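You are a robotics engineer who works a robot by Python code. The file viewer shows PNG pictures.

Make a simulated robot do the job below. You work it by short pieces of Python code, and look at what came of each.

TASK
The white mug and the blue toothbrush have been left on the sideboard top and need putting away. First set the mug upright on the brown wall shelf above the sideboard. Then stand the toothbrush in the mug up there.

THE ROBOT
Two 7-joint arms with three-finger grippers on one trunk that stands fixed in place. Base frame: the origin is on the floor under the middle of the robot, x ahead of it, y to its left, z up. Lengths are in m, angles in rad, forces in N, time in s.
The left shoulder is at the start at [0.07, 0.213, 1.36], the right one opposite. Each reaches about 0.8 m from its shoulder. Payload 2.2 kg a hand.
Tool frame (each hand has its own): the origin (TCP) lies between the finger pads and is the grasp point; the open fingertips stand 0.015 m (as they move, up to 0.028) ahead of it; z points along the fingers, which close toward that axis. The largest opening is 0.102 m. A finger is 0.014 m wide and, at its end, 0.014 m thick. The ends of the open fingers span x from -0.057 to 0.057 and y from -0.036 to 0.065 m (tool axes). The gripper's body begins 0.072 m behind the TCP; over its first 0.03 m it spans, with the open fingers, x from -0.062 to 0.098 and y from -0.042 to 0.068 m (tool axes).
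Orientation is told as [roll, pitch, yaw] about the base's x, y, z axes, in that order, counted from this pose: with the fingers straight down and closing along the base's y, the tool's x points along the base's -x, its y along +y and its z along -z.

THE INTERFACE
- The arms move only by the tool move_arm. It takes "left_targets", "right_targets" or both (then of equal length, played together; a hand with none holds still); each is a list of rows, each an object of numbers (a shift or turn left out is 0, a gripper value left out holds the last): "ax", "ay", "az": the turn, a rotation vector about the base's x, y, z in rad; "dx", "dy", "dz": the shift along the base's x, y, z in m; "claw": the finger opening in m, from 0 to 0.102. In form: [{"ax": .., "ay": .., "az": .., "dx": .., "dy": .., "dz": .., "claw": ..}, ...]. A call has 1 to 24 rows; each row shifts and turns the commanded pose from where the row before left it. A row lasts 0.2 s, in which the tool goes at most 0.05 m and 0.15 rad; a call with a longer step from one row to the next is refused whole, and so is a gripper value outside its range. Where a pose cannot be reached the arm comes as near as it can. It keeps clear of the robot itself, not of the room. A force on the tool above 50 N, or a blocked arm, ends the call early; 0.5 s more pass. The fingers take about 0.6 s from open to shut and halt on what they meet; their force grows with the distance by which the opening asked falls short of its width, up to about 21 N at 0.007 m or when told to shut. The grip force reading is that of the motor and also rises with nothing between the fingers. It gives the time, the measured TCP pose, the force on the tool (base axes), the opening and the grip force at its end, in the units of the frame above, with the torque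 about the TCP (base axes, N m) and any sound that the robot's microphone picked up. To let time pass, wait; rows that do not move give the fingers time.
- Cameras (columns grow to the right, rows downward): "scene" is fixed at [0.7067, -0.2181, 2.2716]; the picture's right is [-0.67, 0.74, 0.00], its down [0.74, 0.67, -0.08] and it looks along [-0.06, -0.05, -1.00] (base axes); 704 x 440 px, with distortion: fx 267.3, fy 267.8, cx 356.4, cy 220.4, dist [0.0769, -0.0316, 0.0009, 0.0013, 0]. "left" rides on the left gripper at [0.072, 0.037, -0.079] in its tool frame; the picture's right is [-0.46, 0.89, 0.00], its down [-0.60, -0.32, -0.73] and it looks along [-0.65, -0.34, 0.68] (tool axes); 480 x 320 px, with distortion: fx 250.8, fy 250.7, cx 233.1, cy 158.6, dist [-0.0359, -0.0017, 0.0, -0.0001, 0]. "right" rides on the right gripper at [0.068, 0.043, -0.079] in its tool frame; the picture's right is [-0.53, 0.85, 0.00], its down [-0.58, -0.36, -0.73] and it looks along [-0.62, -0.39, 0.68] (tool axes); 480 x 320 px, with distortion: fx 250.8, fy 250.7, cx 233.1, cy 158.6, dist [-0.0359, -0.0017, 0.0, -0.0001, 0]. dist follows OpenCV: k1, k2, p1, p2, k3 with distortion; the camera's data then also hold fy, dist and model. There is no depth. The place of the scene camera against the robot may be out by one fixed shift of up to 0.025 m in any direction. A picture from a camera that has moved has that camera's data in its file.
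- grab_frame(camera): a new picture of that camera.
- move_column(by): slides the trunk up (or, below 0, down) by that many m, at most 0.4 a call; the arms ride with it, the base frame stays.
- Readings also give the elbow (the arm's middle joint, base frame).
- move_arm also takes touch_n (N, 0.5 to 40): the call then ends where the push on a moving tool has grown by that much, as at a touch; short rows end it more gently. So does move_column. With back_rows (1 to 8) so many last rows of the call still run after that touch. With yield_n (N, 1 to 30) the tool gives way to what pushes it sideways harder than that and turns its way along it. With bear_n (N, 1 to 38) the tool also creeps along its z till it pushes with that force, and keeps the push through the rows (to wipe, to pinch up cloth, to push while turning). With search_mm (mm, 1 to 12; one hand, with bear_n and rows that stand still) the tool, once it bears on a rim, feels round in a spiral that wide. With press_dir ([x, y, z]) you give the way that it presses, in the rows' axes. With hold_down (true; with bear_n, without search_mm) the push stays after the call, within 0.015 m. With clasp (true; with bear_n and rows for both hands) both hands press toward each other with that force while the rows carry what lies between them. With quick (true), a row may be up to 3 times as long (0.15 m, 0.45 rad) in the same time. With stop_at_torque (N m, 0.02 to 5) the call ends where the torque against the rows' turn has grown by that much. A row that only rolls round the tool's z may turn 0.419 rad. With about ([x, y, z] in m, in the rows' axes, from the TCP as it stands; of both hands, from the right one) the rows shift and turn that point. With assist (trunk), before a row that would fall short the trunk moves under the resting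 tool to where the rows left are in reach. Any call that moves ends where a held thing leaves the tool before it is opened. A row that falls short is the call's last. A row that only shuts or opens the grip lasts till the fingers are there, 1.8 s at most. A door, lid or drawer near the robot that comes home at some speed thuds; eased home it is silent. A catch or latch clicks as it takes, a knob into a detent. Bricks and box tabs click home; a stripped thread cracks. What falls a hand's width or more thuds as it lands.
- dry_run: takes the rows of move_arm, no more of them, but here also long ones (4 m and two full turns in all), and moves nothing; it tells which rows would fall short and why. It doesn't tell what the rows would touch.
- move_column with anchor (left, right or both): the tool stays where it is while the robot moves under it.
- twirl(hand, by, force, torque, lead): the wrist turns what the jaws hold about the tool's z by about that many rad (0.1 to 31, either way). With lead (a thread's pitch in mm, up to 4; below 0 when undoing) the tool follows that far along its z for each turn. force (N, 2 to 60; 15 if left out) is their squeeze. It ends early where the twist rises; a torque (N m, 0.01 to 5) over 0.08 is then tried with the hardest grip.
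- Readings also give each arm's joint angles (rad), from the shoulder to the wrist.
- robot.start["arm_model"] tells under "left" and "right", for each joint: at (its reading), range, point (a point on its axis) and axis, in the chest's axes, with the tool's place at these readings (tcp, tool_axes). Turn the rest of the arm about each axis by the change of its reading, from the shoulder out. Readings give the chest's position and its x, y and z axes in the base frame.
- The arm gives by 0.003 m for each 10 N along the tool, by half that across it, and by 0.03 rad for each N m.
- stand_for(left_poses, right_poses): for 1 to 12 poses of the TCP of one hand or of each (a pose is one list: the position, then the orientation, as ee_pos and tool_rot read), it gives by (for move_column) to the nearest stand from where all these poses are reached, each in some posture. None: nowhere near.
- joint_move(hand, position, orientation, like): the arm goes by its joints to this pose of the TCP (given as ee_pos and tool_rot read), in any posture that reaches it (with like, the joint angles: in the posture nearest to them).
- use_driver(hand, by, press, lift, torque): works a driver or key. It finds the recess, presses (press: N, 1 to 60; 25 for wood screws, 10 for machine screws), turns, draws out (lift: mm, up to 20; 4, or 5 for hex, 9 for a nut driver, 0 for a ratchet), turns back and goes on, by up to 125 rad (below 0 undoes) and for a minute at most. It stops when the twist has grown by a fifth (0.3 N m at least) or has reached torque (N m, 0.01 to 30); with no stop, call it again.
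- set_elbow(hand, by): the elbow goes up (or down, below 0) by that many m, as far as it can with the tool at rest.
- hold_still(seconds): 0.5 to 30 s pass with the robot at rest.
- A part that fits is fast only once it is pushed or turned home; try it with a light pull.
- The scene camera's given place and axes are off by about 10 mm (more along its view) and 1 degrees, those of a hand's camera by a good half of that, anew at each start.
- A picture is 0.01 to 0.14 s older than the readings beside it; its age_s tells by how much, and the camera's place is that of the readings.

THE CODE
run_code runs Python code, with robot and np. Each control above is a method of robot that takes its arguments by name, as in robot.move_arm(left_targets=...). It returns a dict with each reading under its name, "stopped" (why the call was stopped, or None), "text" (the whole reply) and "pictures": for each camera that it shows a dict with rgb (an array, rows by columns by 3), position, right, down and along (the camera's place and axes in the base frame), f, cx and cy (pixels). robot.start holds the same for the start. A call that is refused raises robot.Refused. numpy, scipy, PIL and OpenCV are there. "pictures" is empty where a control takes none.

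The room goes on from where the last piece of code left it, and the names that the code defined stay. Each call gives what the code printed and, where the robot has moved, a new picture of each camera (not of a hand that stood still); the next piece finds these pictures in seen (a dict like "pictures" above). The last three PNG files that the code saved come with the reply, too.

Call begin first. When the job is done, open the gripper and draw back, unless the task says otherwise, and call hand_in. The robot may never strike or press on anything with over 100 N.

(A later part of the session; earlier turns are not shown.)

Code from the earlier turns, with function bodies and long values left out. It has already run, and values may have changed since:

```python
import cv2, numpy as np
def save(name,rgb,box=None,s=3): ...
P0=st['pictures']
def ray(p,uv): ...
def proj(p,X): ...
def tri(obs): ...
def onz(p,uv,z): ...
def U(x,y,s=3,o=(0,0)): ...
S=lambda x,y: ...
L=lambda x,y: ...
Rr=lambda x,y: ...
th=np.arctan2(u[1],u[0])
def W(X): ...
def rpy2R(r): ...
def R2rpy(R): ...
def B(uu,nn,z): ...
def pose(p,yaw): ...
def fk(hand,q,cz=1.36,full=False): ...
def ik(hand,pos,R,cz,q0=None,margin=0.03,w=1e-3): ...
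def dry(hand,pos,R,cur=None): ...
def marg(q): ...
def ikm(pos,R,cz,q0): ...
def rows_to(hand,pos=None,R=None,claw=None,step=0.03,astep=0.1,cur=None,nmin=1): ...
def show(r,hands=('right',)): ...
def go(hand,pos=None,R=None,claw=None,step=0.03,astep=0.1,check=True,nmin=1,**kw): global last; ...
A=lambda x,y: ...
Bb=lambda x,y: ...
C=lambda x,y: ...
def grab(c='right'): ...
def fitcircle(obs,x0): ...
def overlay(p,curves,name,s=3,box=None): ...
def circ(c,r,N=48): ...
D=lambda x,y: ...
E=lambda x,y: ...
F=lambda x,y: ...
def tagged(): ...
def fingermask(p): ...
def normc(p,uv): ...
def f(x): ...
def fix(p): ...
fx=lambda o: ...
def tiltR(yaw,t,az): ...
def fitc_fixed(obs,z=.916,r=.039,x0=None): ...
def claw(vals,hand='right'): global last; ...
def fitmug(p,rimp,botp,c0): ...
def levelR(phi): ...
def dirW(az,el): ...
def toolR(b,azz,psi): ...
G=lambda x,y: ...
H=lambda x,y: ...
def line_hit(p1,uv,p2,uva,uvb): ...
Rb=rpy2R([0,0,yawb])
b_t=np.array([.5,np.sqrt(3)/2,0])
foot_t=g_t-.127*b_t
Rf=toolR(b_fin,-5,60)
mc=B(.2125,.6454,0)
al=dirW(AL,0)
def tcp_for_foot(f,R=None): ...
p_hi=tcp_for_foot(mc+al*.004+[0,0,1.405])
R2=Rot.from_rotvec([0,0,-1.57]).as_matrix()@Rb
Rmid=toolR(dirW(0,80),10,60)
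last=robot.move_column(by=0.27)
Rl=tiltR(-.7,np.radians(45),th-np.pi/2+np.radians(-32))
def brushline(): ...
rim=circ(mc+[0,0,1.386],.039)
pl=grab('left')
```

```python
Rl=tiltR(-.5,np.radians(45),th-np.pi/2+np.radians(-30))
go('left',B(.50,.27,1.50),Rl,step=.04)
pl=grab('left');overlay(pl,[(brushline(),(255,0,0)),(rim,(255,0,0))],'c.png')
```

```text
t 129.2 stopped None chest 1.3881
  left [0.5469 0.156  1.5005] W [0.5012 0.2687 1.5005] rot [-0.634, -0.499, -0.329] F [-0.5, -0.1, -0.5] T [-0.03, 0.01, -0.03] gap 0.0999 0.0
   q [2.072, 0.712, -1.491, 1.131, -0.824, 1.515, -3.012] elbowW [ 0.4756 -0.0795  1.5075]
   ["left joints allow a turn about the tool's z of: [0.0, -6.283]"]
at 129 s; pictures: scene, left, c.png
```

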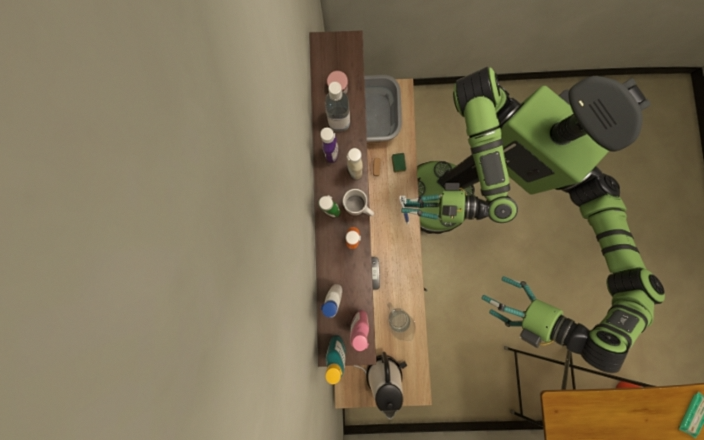

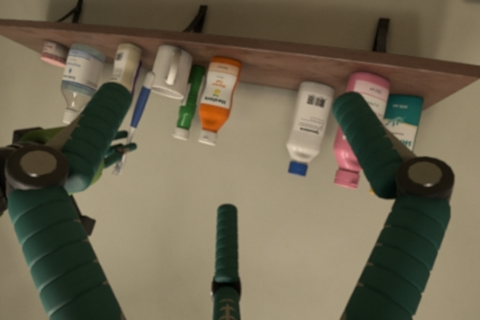

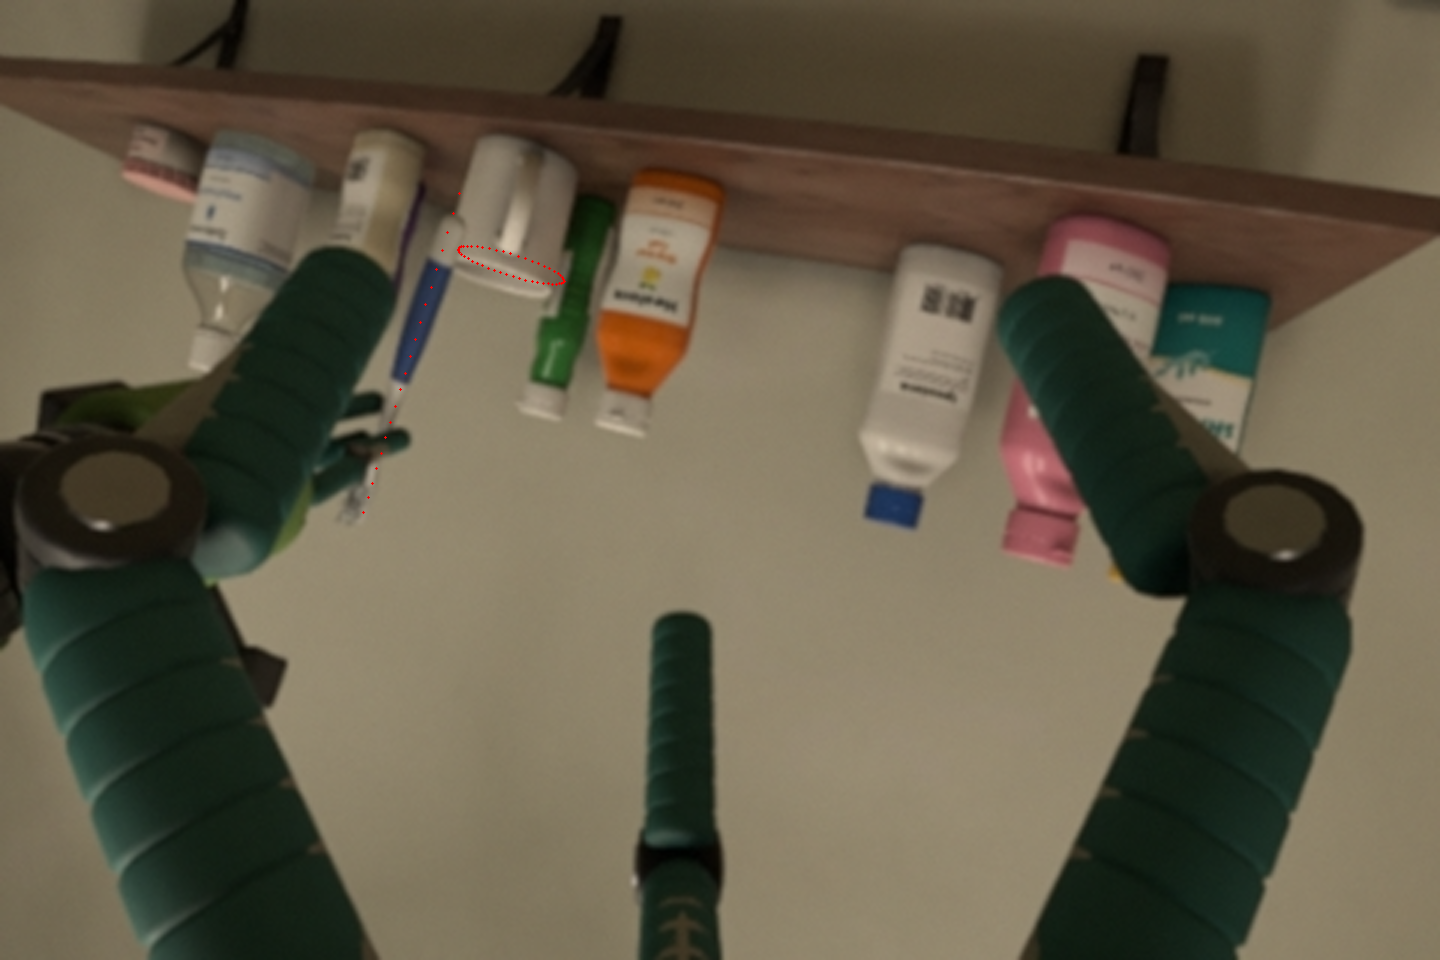

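```python
def foot(): return np.array(last['right_ee_pos'])+rpy2R(last['right_tool_rot'])@foot_t
go('right',B(.20,.54,1.535),Rf,step=.015)
go('right',p_hi+[0,0,.003],Rf,step=.015)
print('foot',W(foot()),'mug',W(mc))
overlay(grab('left'),[(brushline(),(255,0,0)),(rim,(255,0,0))],'c.png',4,(400,100,1200,900))
overlay(fix(grab()),[(brushline(),(255,0,0)),(rim,(255,0,0))],'a.png')
save('b.png',grab('scene')['rgb'],(300,130,440,270),6)
```

```text
t 131.0 stopped None chest 1.3881
  right [ 0.519  -0.2483  1.5346] W [0.1998 0.5395 1.5346] rot [1.165, 0.725, -2.741] F [0.5, -0.2, -0.3] T [0.0, 0.01, -0.03] gap 0.0125 15.4
   q [2.627, 0.414, -2.183, 1.813, -1.868, 1.808, 1.049] elbowW [-0.0557  0.3815  1.6286]
   ["right joints allow a turn about the tool's z of: [1.92, -4.014]"]
t 133.3 stopped None chest 1.3891
  right [ 0.5863 -0.3536  1.5318] W [0.1748 0.662  1.5318] rot [1.164, 0.725, -2.732] F [0.3, 0.2, -0.4] T [0.03, 0.03, -0.01] gap 0.0125 15.0
   q [2.491, 0.628, -2.206, 1.635, -2.14, 1.63, 0.812] elbowW [-0.0854  0.4365  1.5864]
   ["right joints allow a turn about the tool's z of: [2.618, -3.84]"]
foot [0.21   0.6496 1.4084] mug [0.2125 0.6454 0.    ]
at 133 s; pictures: scene, right, c.png, a.png, b.png
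```

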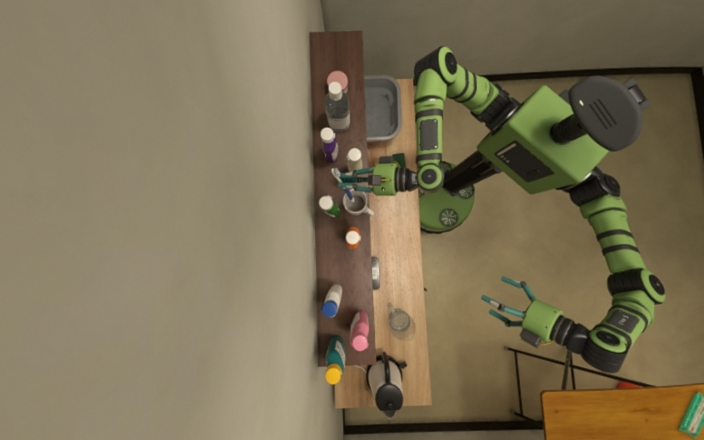

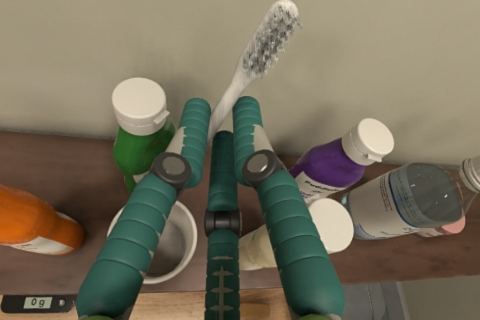

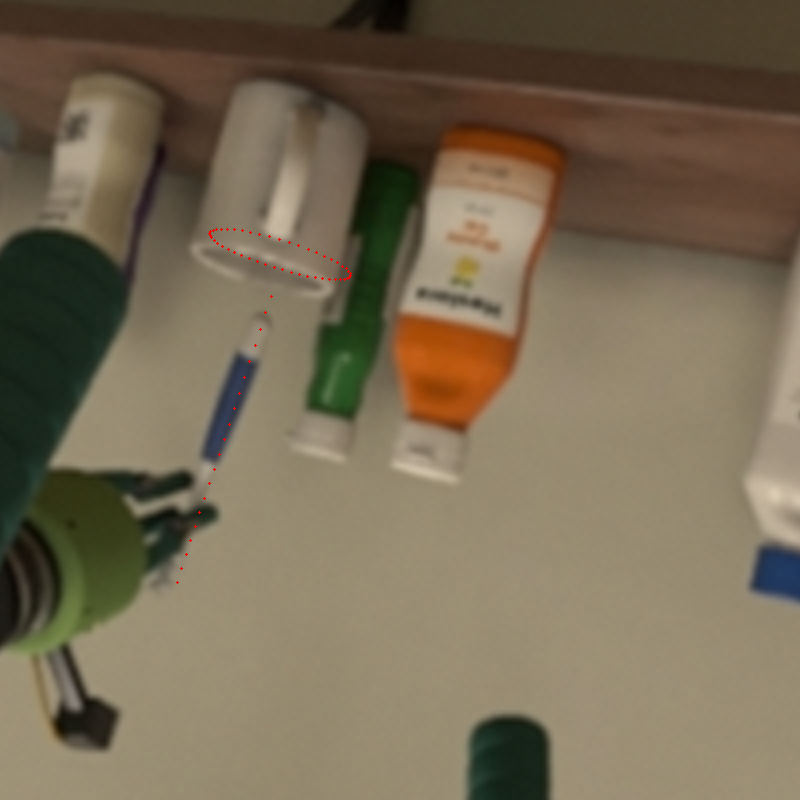

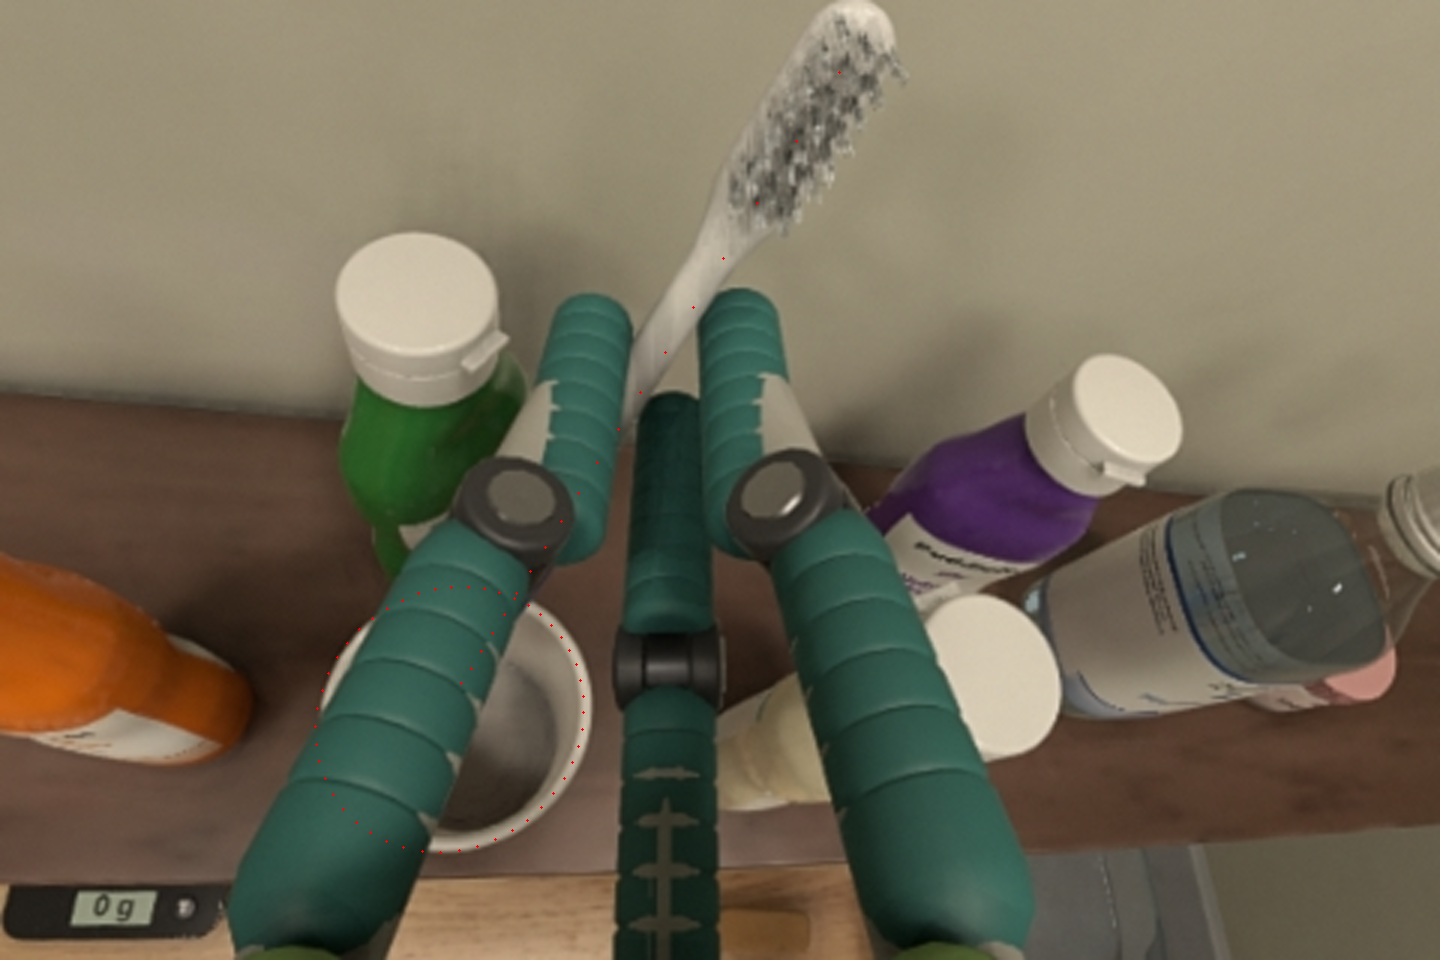

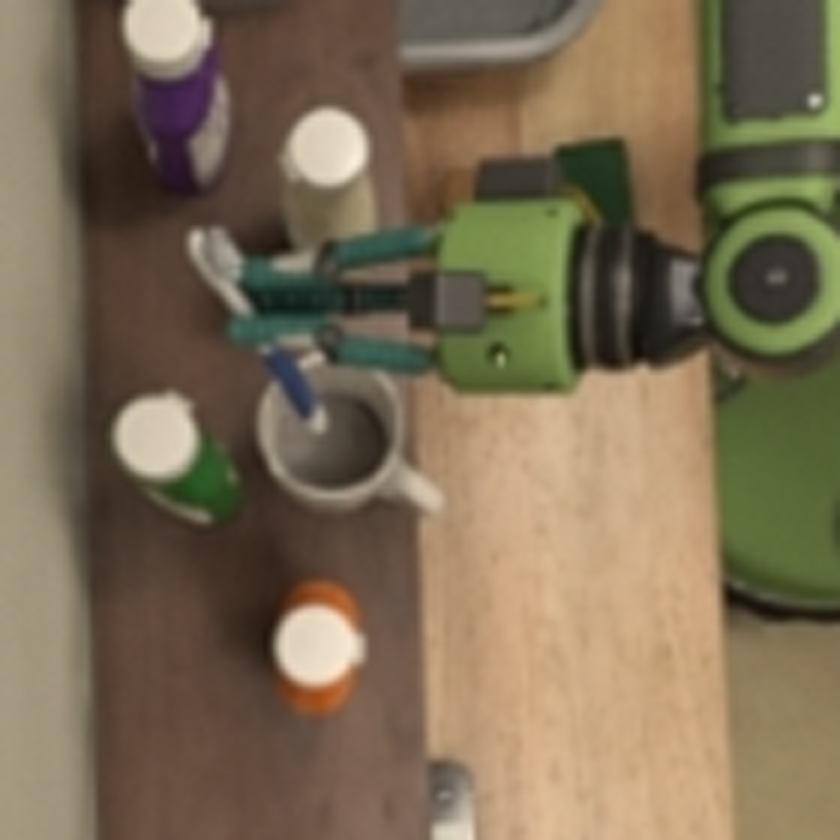

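```python
mc=B(.2115,.6452,0)
go('right',tcp_for_foot(mc-al*.009+[0,0,1.325]),Rf,step=.008)
print('foot',W(foot()))
overlay(grab('left'),[(brushline(),(255,0,0))],'c.png',4,(400,100,1200,900))
overlay(fix(grab()),[(brushline(),(255,0,0)),(rim,(255,0,0))],'a.png')
save('b.png',grab('scene')['rgb'],(300,130,440,270),6)
```

```text
t 136.1 stopped None chest 1.3891
  right [ 0.5826 -0.3393  1.4497] W [0.1821 0.6492 1.4497] rot [1.164, 0.725, -2.732] F [-0.1, -0.5, 0.1] T [-0.01, 0.0, -0.01] gap 0.0125 15.3
   q [2.372, 0.651, -2.239, 1.81, -2.225, 1.681, 1.038] elbowW [-0.0775  0.4525  1.5572]
   ["right joints allow a turn about the tool's z of: [2.269, -4.189]"]
foot [0.2173 0.6368 1.3263]
at 136 s; pictures: scene, right, c.png, a.png, b.png
```

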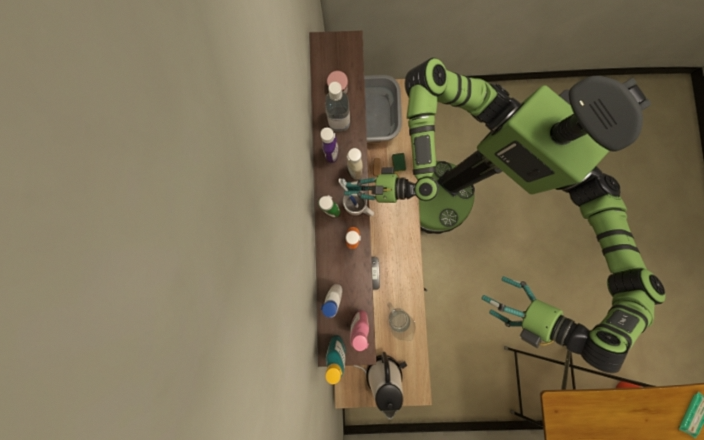

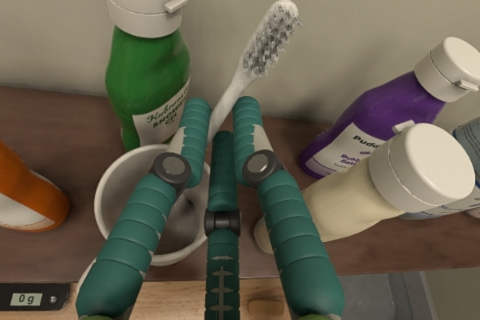

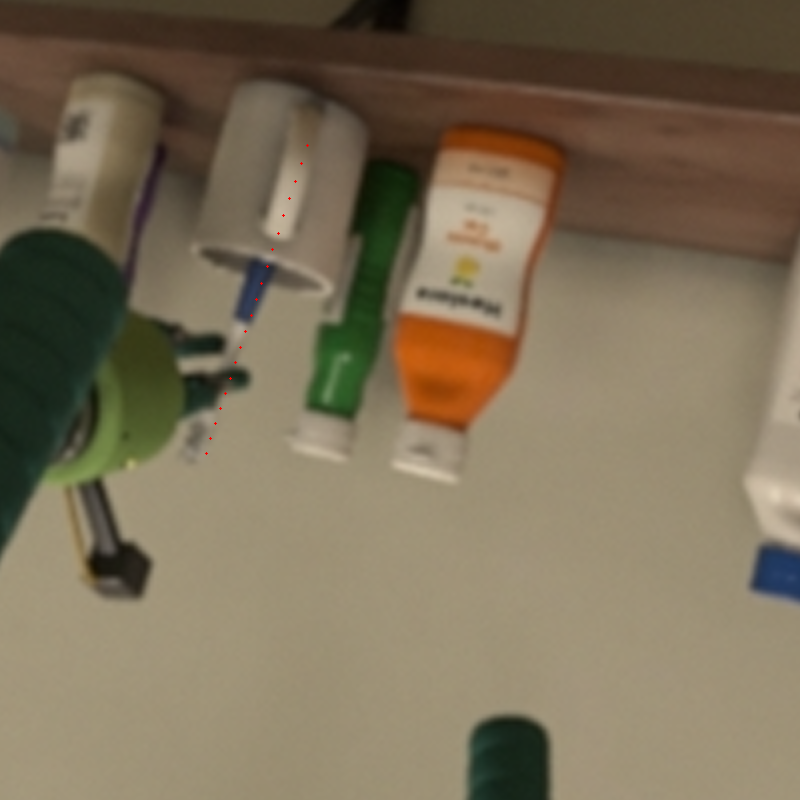

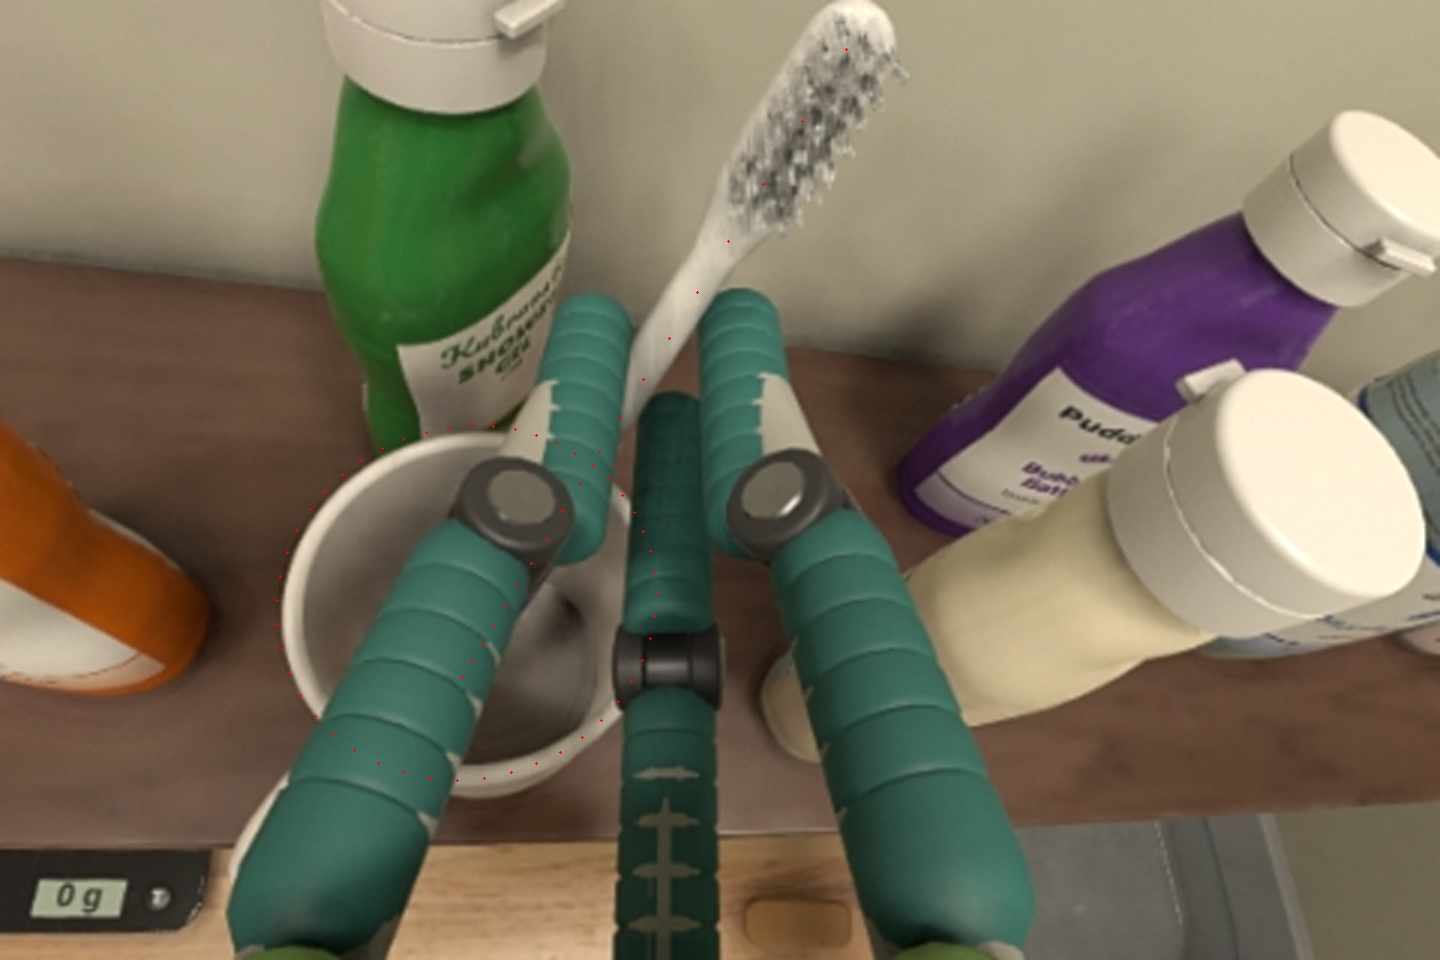

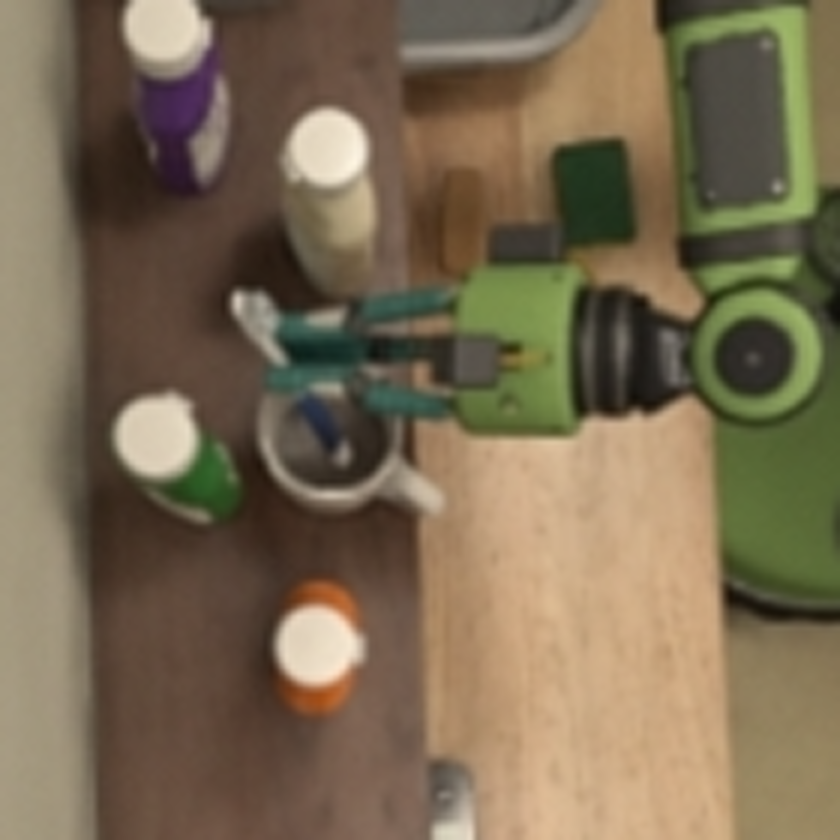

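```python
go('right',tcp_for_foot(mc-al*.009+[0,0,1.306]),Rf,step=.005)
last=robot.move_arm(right_targets=[dict(dz=-.0008)]*14,touch_n=2.0);show(last)
last=robot.hold_still(seconds=.6);show(last)
print('foot',W(foot()))
overlay(grab('left'),[],'c.png',4,(400,100,1200,900))
overlay(fix(grab()),[(brushline(),(255,0,0)),(rim,(255,0,0))],'a.png')
save('b.png',grab('scene')['rgb'],(300,130,440,270),6)
```

```text
t 137.6 stopped None chest 1.3891
  right [ 0.5866 -0.3404  1.4289] W [0.1842 0.6527 1.4289] rot [1.165, 0.723, -2.74] F [-0.7, 0.0, -1.0] T [0.02, 0.01, -0.01] gap 0.0125 15.3
   q [2.332, 0.648, -2.25, 1.819, -2.248, 1.686, 1.082] elbowW [-0.0693  0.4549  1.55  ]
   ["right joints allow a turn about the tool's z of: [2.269, -4.189]"]
t 141.0 stopped stopped in row 14 (right hand): the force on the tool changed by as much as was asked; the commanded pose now lies on the row's line, as far along as the tool got chest 1.3891
  right [ 0.5839 -0.3412  1.4206] W [0.1817 0.6514 1.4206] rot [1.165, 0.723, -2.74] F [-0.6, 0.0, 1.5] T [-0.02, -0.04, -0.01] gap 0.0125 15.6
   q [2.316, 0.654, -2.251, 1.829, -2.262, 1.688, 1.1] elbowW [-0.0715  0.4604  1.5516]
   ["right joints allow a turn about the tool's z of: [2.269, -4.189]", "stopped in row 14 (right hand): the force on the tool changed by as much as was asked; the commanded pose now lies on the row's line, as far along as the tool got"]
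t 141.6 stopped None chest 1.3892
  right [ 0.5837 -0.3413  1.4205] W [0.1815 0.6514 1.4205] rot [1.165, 0.723, -2.74] F [-1.4, -0.4, 0.7] T [-0.01, -0.02, 0.01] gap 0.0125 15.3
   q [2.316, 0.654, -2.251, 1.829, -2.264, 1.688, 1.1] elbowW [-0.0715  0.4604  1.5516]
foot [0.2165 0.6393 1.297 ]
at 142 s; pictures: scene, right, c.png, a.png, b.png
```

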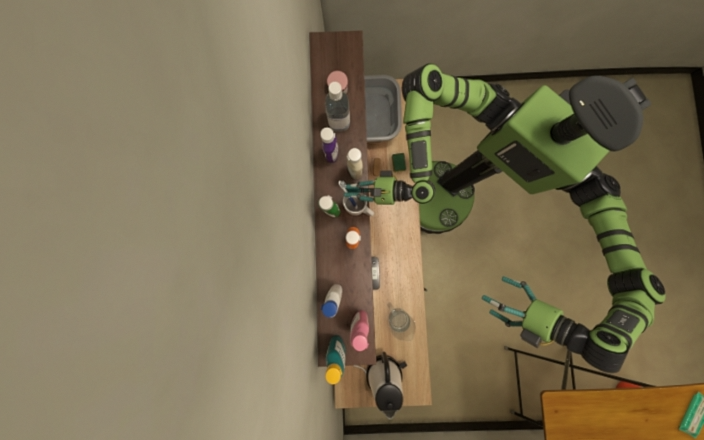

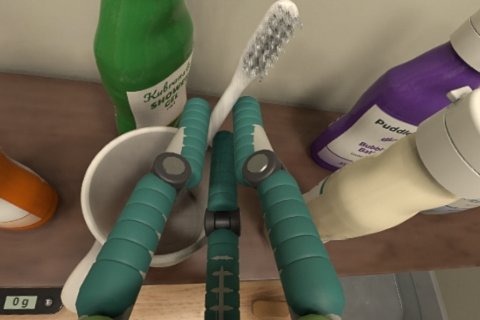

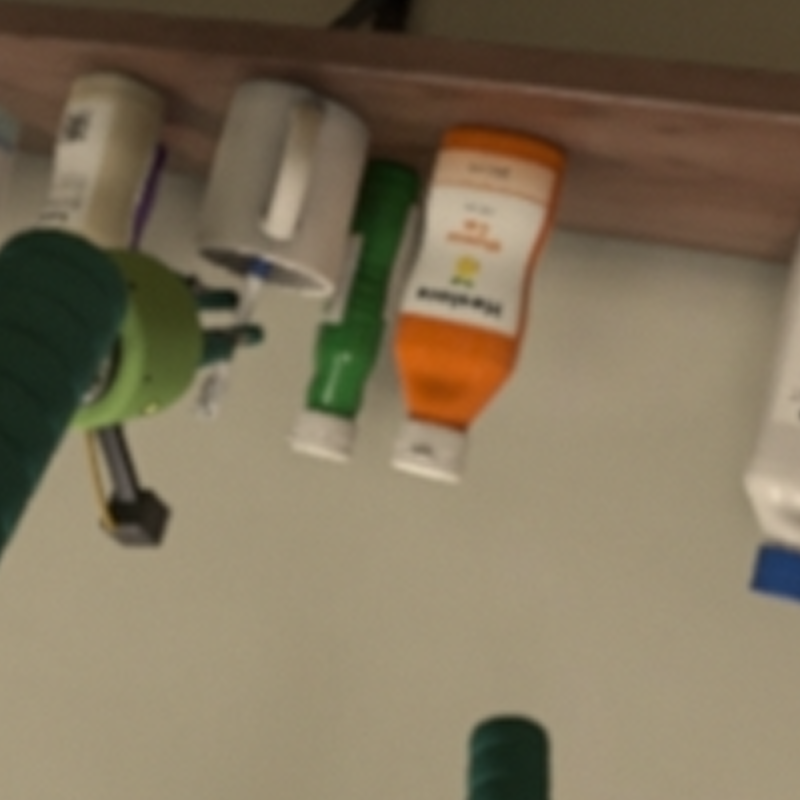

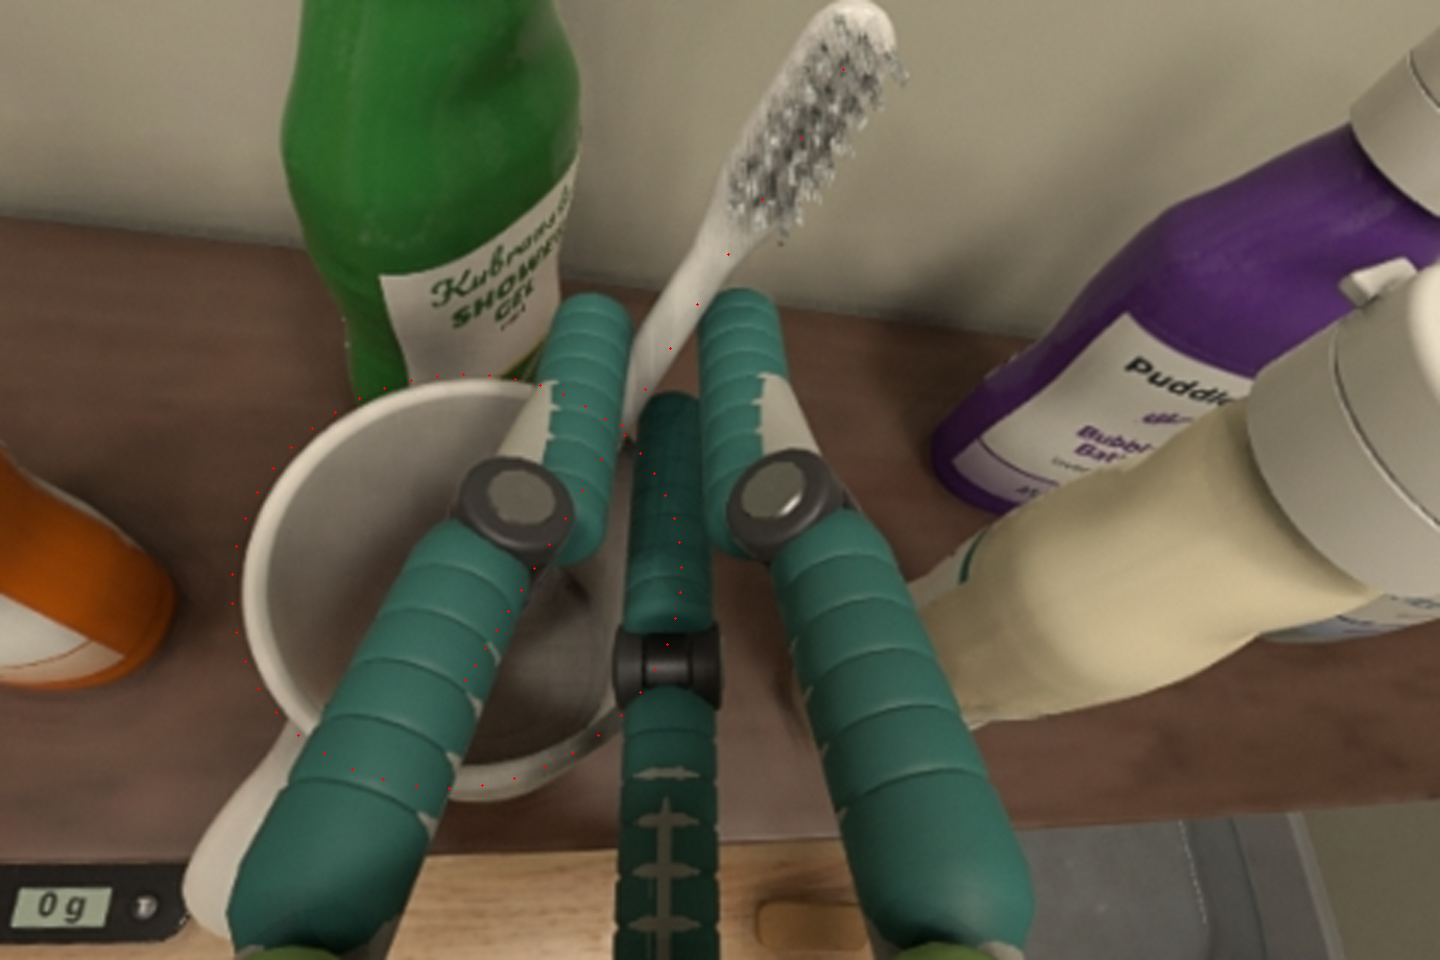

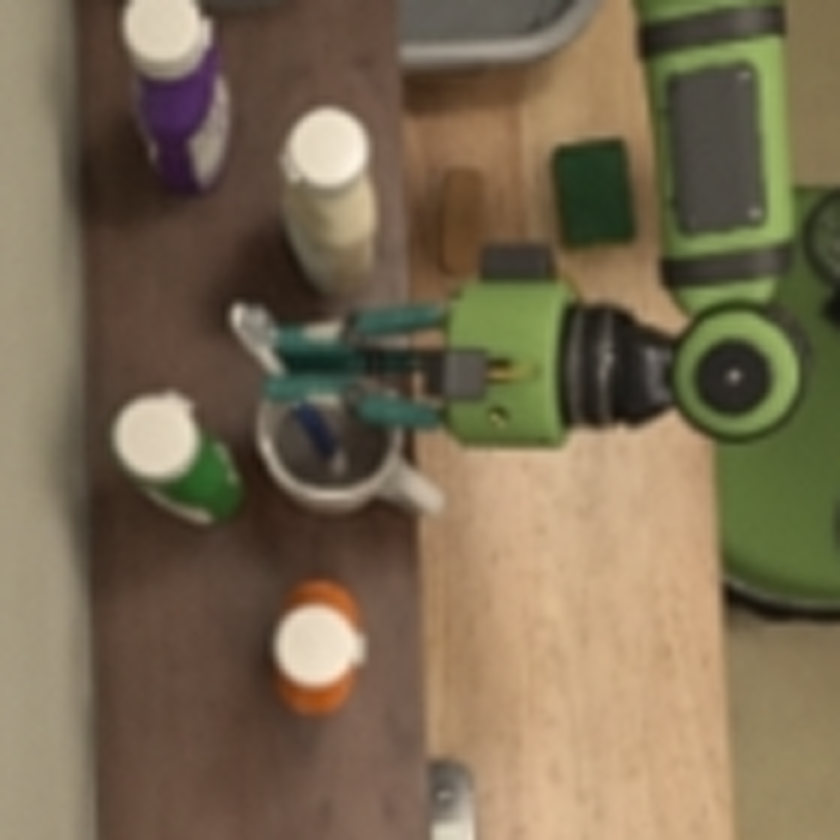

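```python
claw([.008,.013,.017,.021,.025,.028,.028,.028])
last=robot.hold_still(seconds=1);show(last)
overlay(grab('left'),[],'c.png',4,(400,100,1200,900))
save('a.png',grab()['rgb'],None,3)
```

```text
t 143.6 stopped None chest 1.3892
  right [ 0.5836 -0.3412  1.4205] W [0.1815 0.6512 1.4205] rot [1.165, 0.723, -2.74] F [-0.2, -0.7, -0.4] T [0.03, -0.02, -0.01] gap 0.0257 0.1
   q [2.316, 0.654, -2.251, 1.831, -2.264, 1.689, 1.1] elbowW [-0.0715  0.4604  1.5516]
   ["right joints allow a turn about the tool's z of: [2.269, -4.189]"]
t 144.6 stopped None chest 1.3892
  right [ 0.5836 -0.3412  1.4205] W [0.1815 0.6512 1.4205] rot [1.165, 0.723, -2.74] F [0.3, 0.7, 0.1] T [-0.01, 0.0, 0.0] gap 0.0257 0.1
   q [2.316, 0.654, -2.251, 1.831, -2.264, 1.689, 1.1] elbowW [-0.0715  0.4604  1.5516]
at 145 s; pictures: scene, right, c.png, a.png
```

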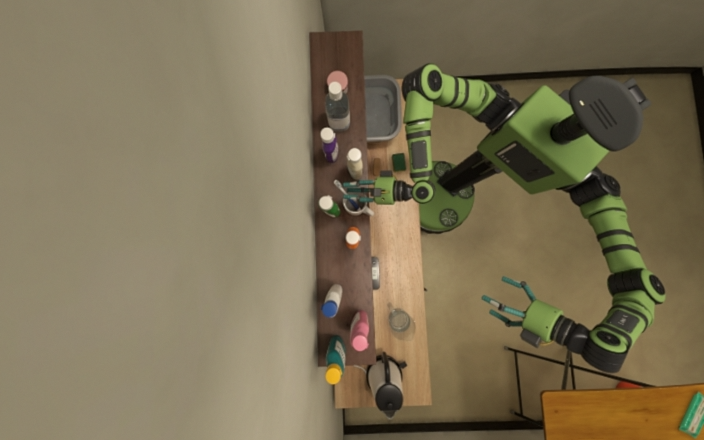

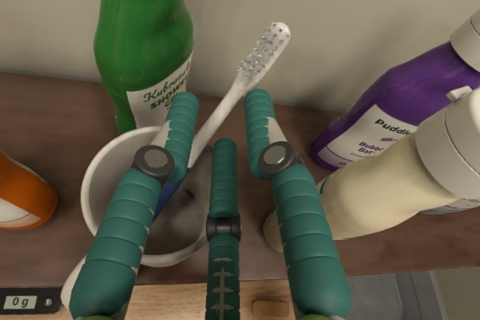

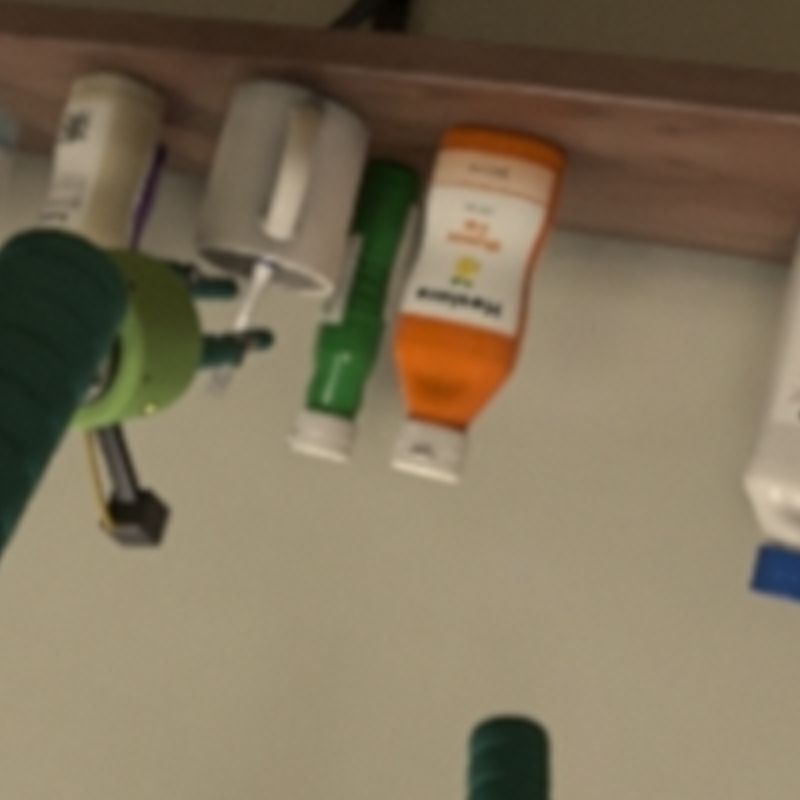

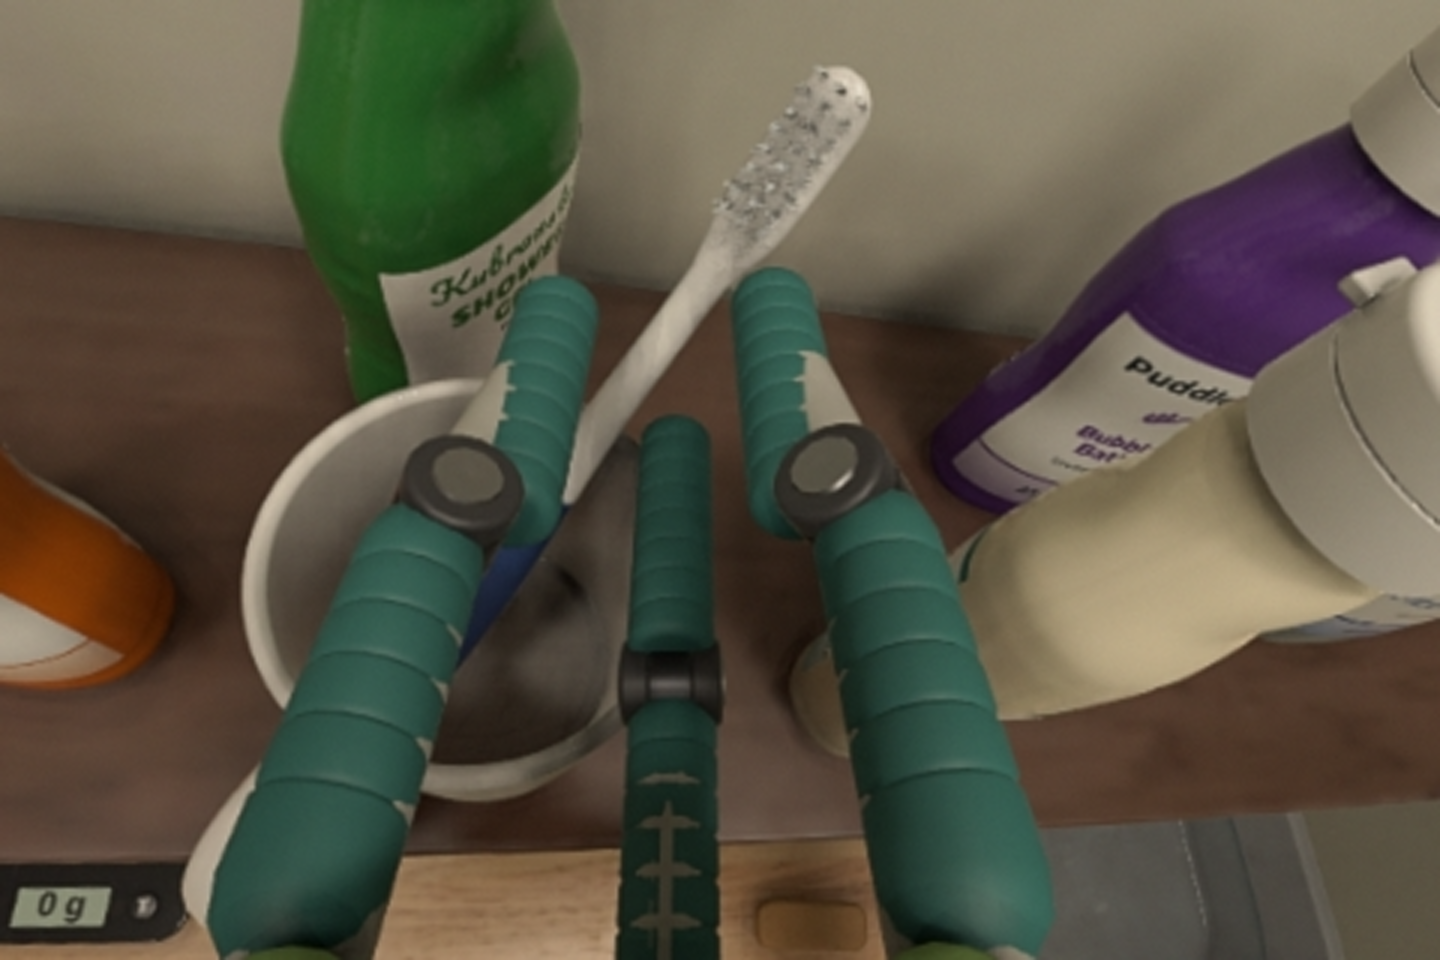

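```python
p0=np.array(last['right_ee_pos'])
go('right',p0-Rf[:,2]*.03+[0,0,.002],None,step=.005)
go('right',p0-Rf[:,2]*.20+[0,0,.01],None,step=.02)
claw([.06,.102,.102,.102])
last=robot.hold_still(seconds=3)
Fa=fix(grab())
last=robot.hold_still(seconds=5)
Fb=fix(grab());print('change',np.abs(Fa['rgb'].astype(int)-Fb['rgb']).mean())
save('a.png',Fb['rgb'],None,3)
save('b.png',np.hstack([P0['scene']['rgb'][20:430,290:470],grab('scene')['rgb'][20:430,290:470]]),None,3)
save('c.png',grab('left')['rgb'][::-1,::-1],(160,120,480,320),4)
```

```text
t 146.5 stopped None chest 1.3892
  right [ 0.5669 -0.3176  1.431 ] W [0.1859 0.6226 1.431 ] rot [1.165, 0.723, -2.74] F [0.2, 0.6, 0.5] T [0.03, 0.06, 0.01] gap 0.0257 0.1
   q [2.342, 0.627, -2.211, 1.887, -2.211, 1.763, 1.124] elbowW [-0.0693  0.4529  1.5565]
   ["right joints allow a turn about the tool's z of: [2.094, -4.189]"]
t 148.9 stopped None chest 1.3895
  right [ 0.4628 -0.1927  1.4892] W [0.1981 0.4605 1.4892] rot [1.165, 0.723, -2.74] F [-0.4, 0.2, 0.2] T [0.01, -0.02, 0.01] gap 0.0253 0.0
   q [2.639, 0.29, -2.122, 2.011, -1.688, 1.904, 1.34] elbowW [-0.03    0.3562  1.64  ]
   ["right joints allow a turn about the tool's z of: [1.571, -4.189]"]
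t 150.3 stopped None chest 1.3895
  right [ 0.4628 -0.1924  1.4895] W [0.1983 0.4603 1.4895] rot [1.163, 0.723, -2.74] F [0.0, -0.5, -0.1] T [-0.01, 0.04, 0.01] gap 0.1001 0.1
   q [2.639, 0.29, -2.121, 2.011, -1.688, 1.904, 1.339] elbowW [-0.03    0.3562  1.64  ]
   ["right joints allow a turn about the tool's z of: [1.571, -4.189]"]
change 0.9395421006944444
at 158 s; pictures: scene, right, a.png, b.png, c.png
```

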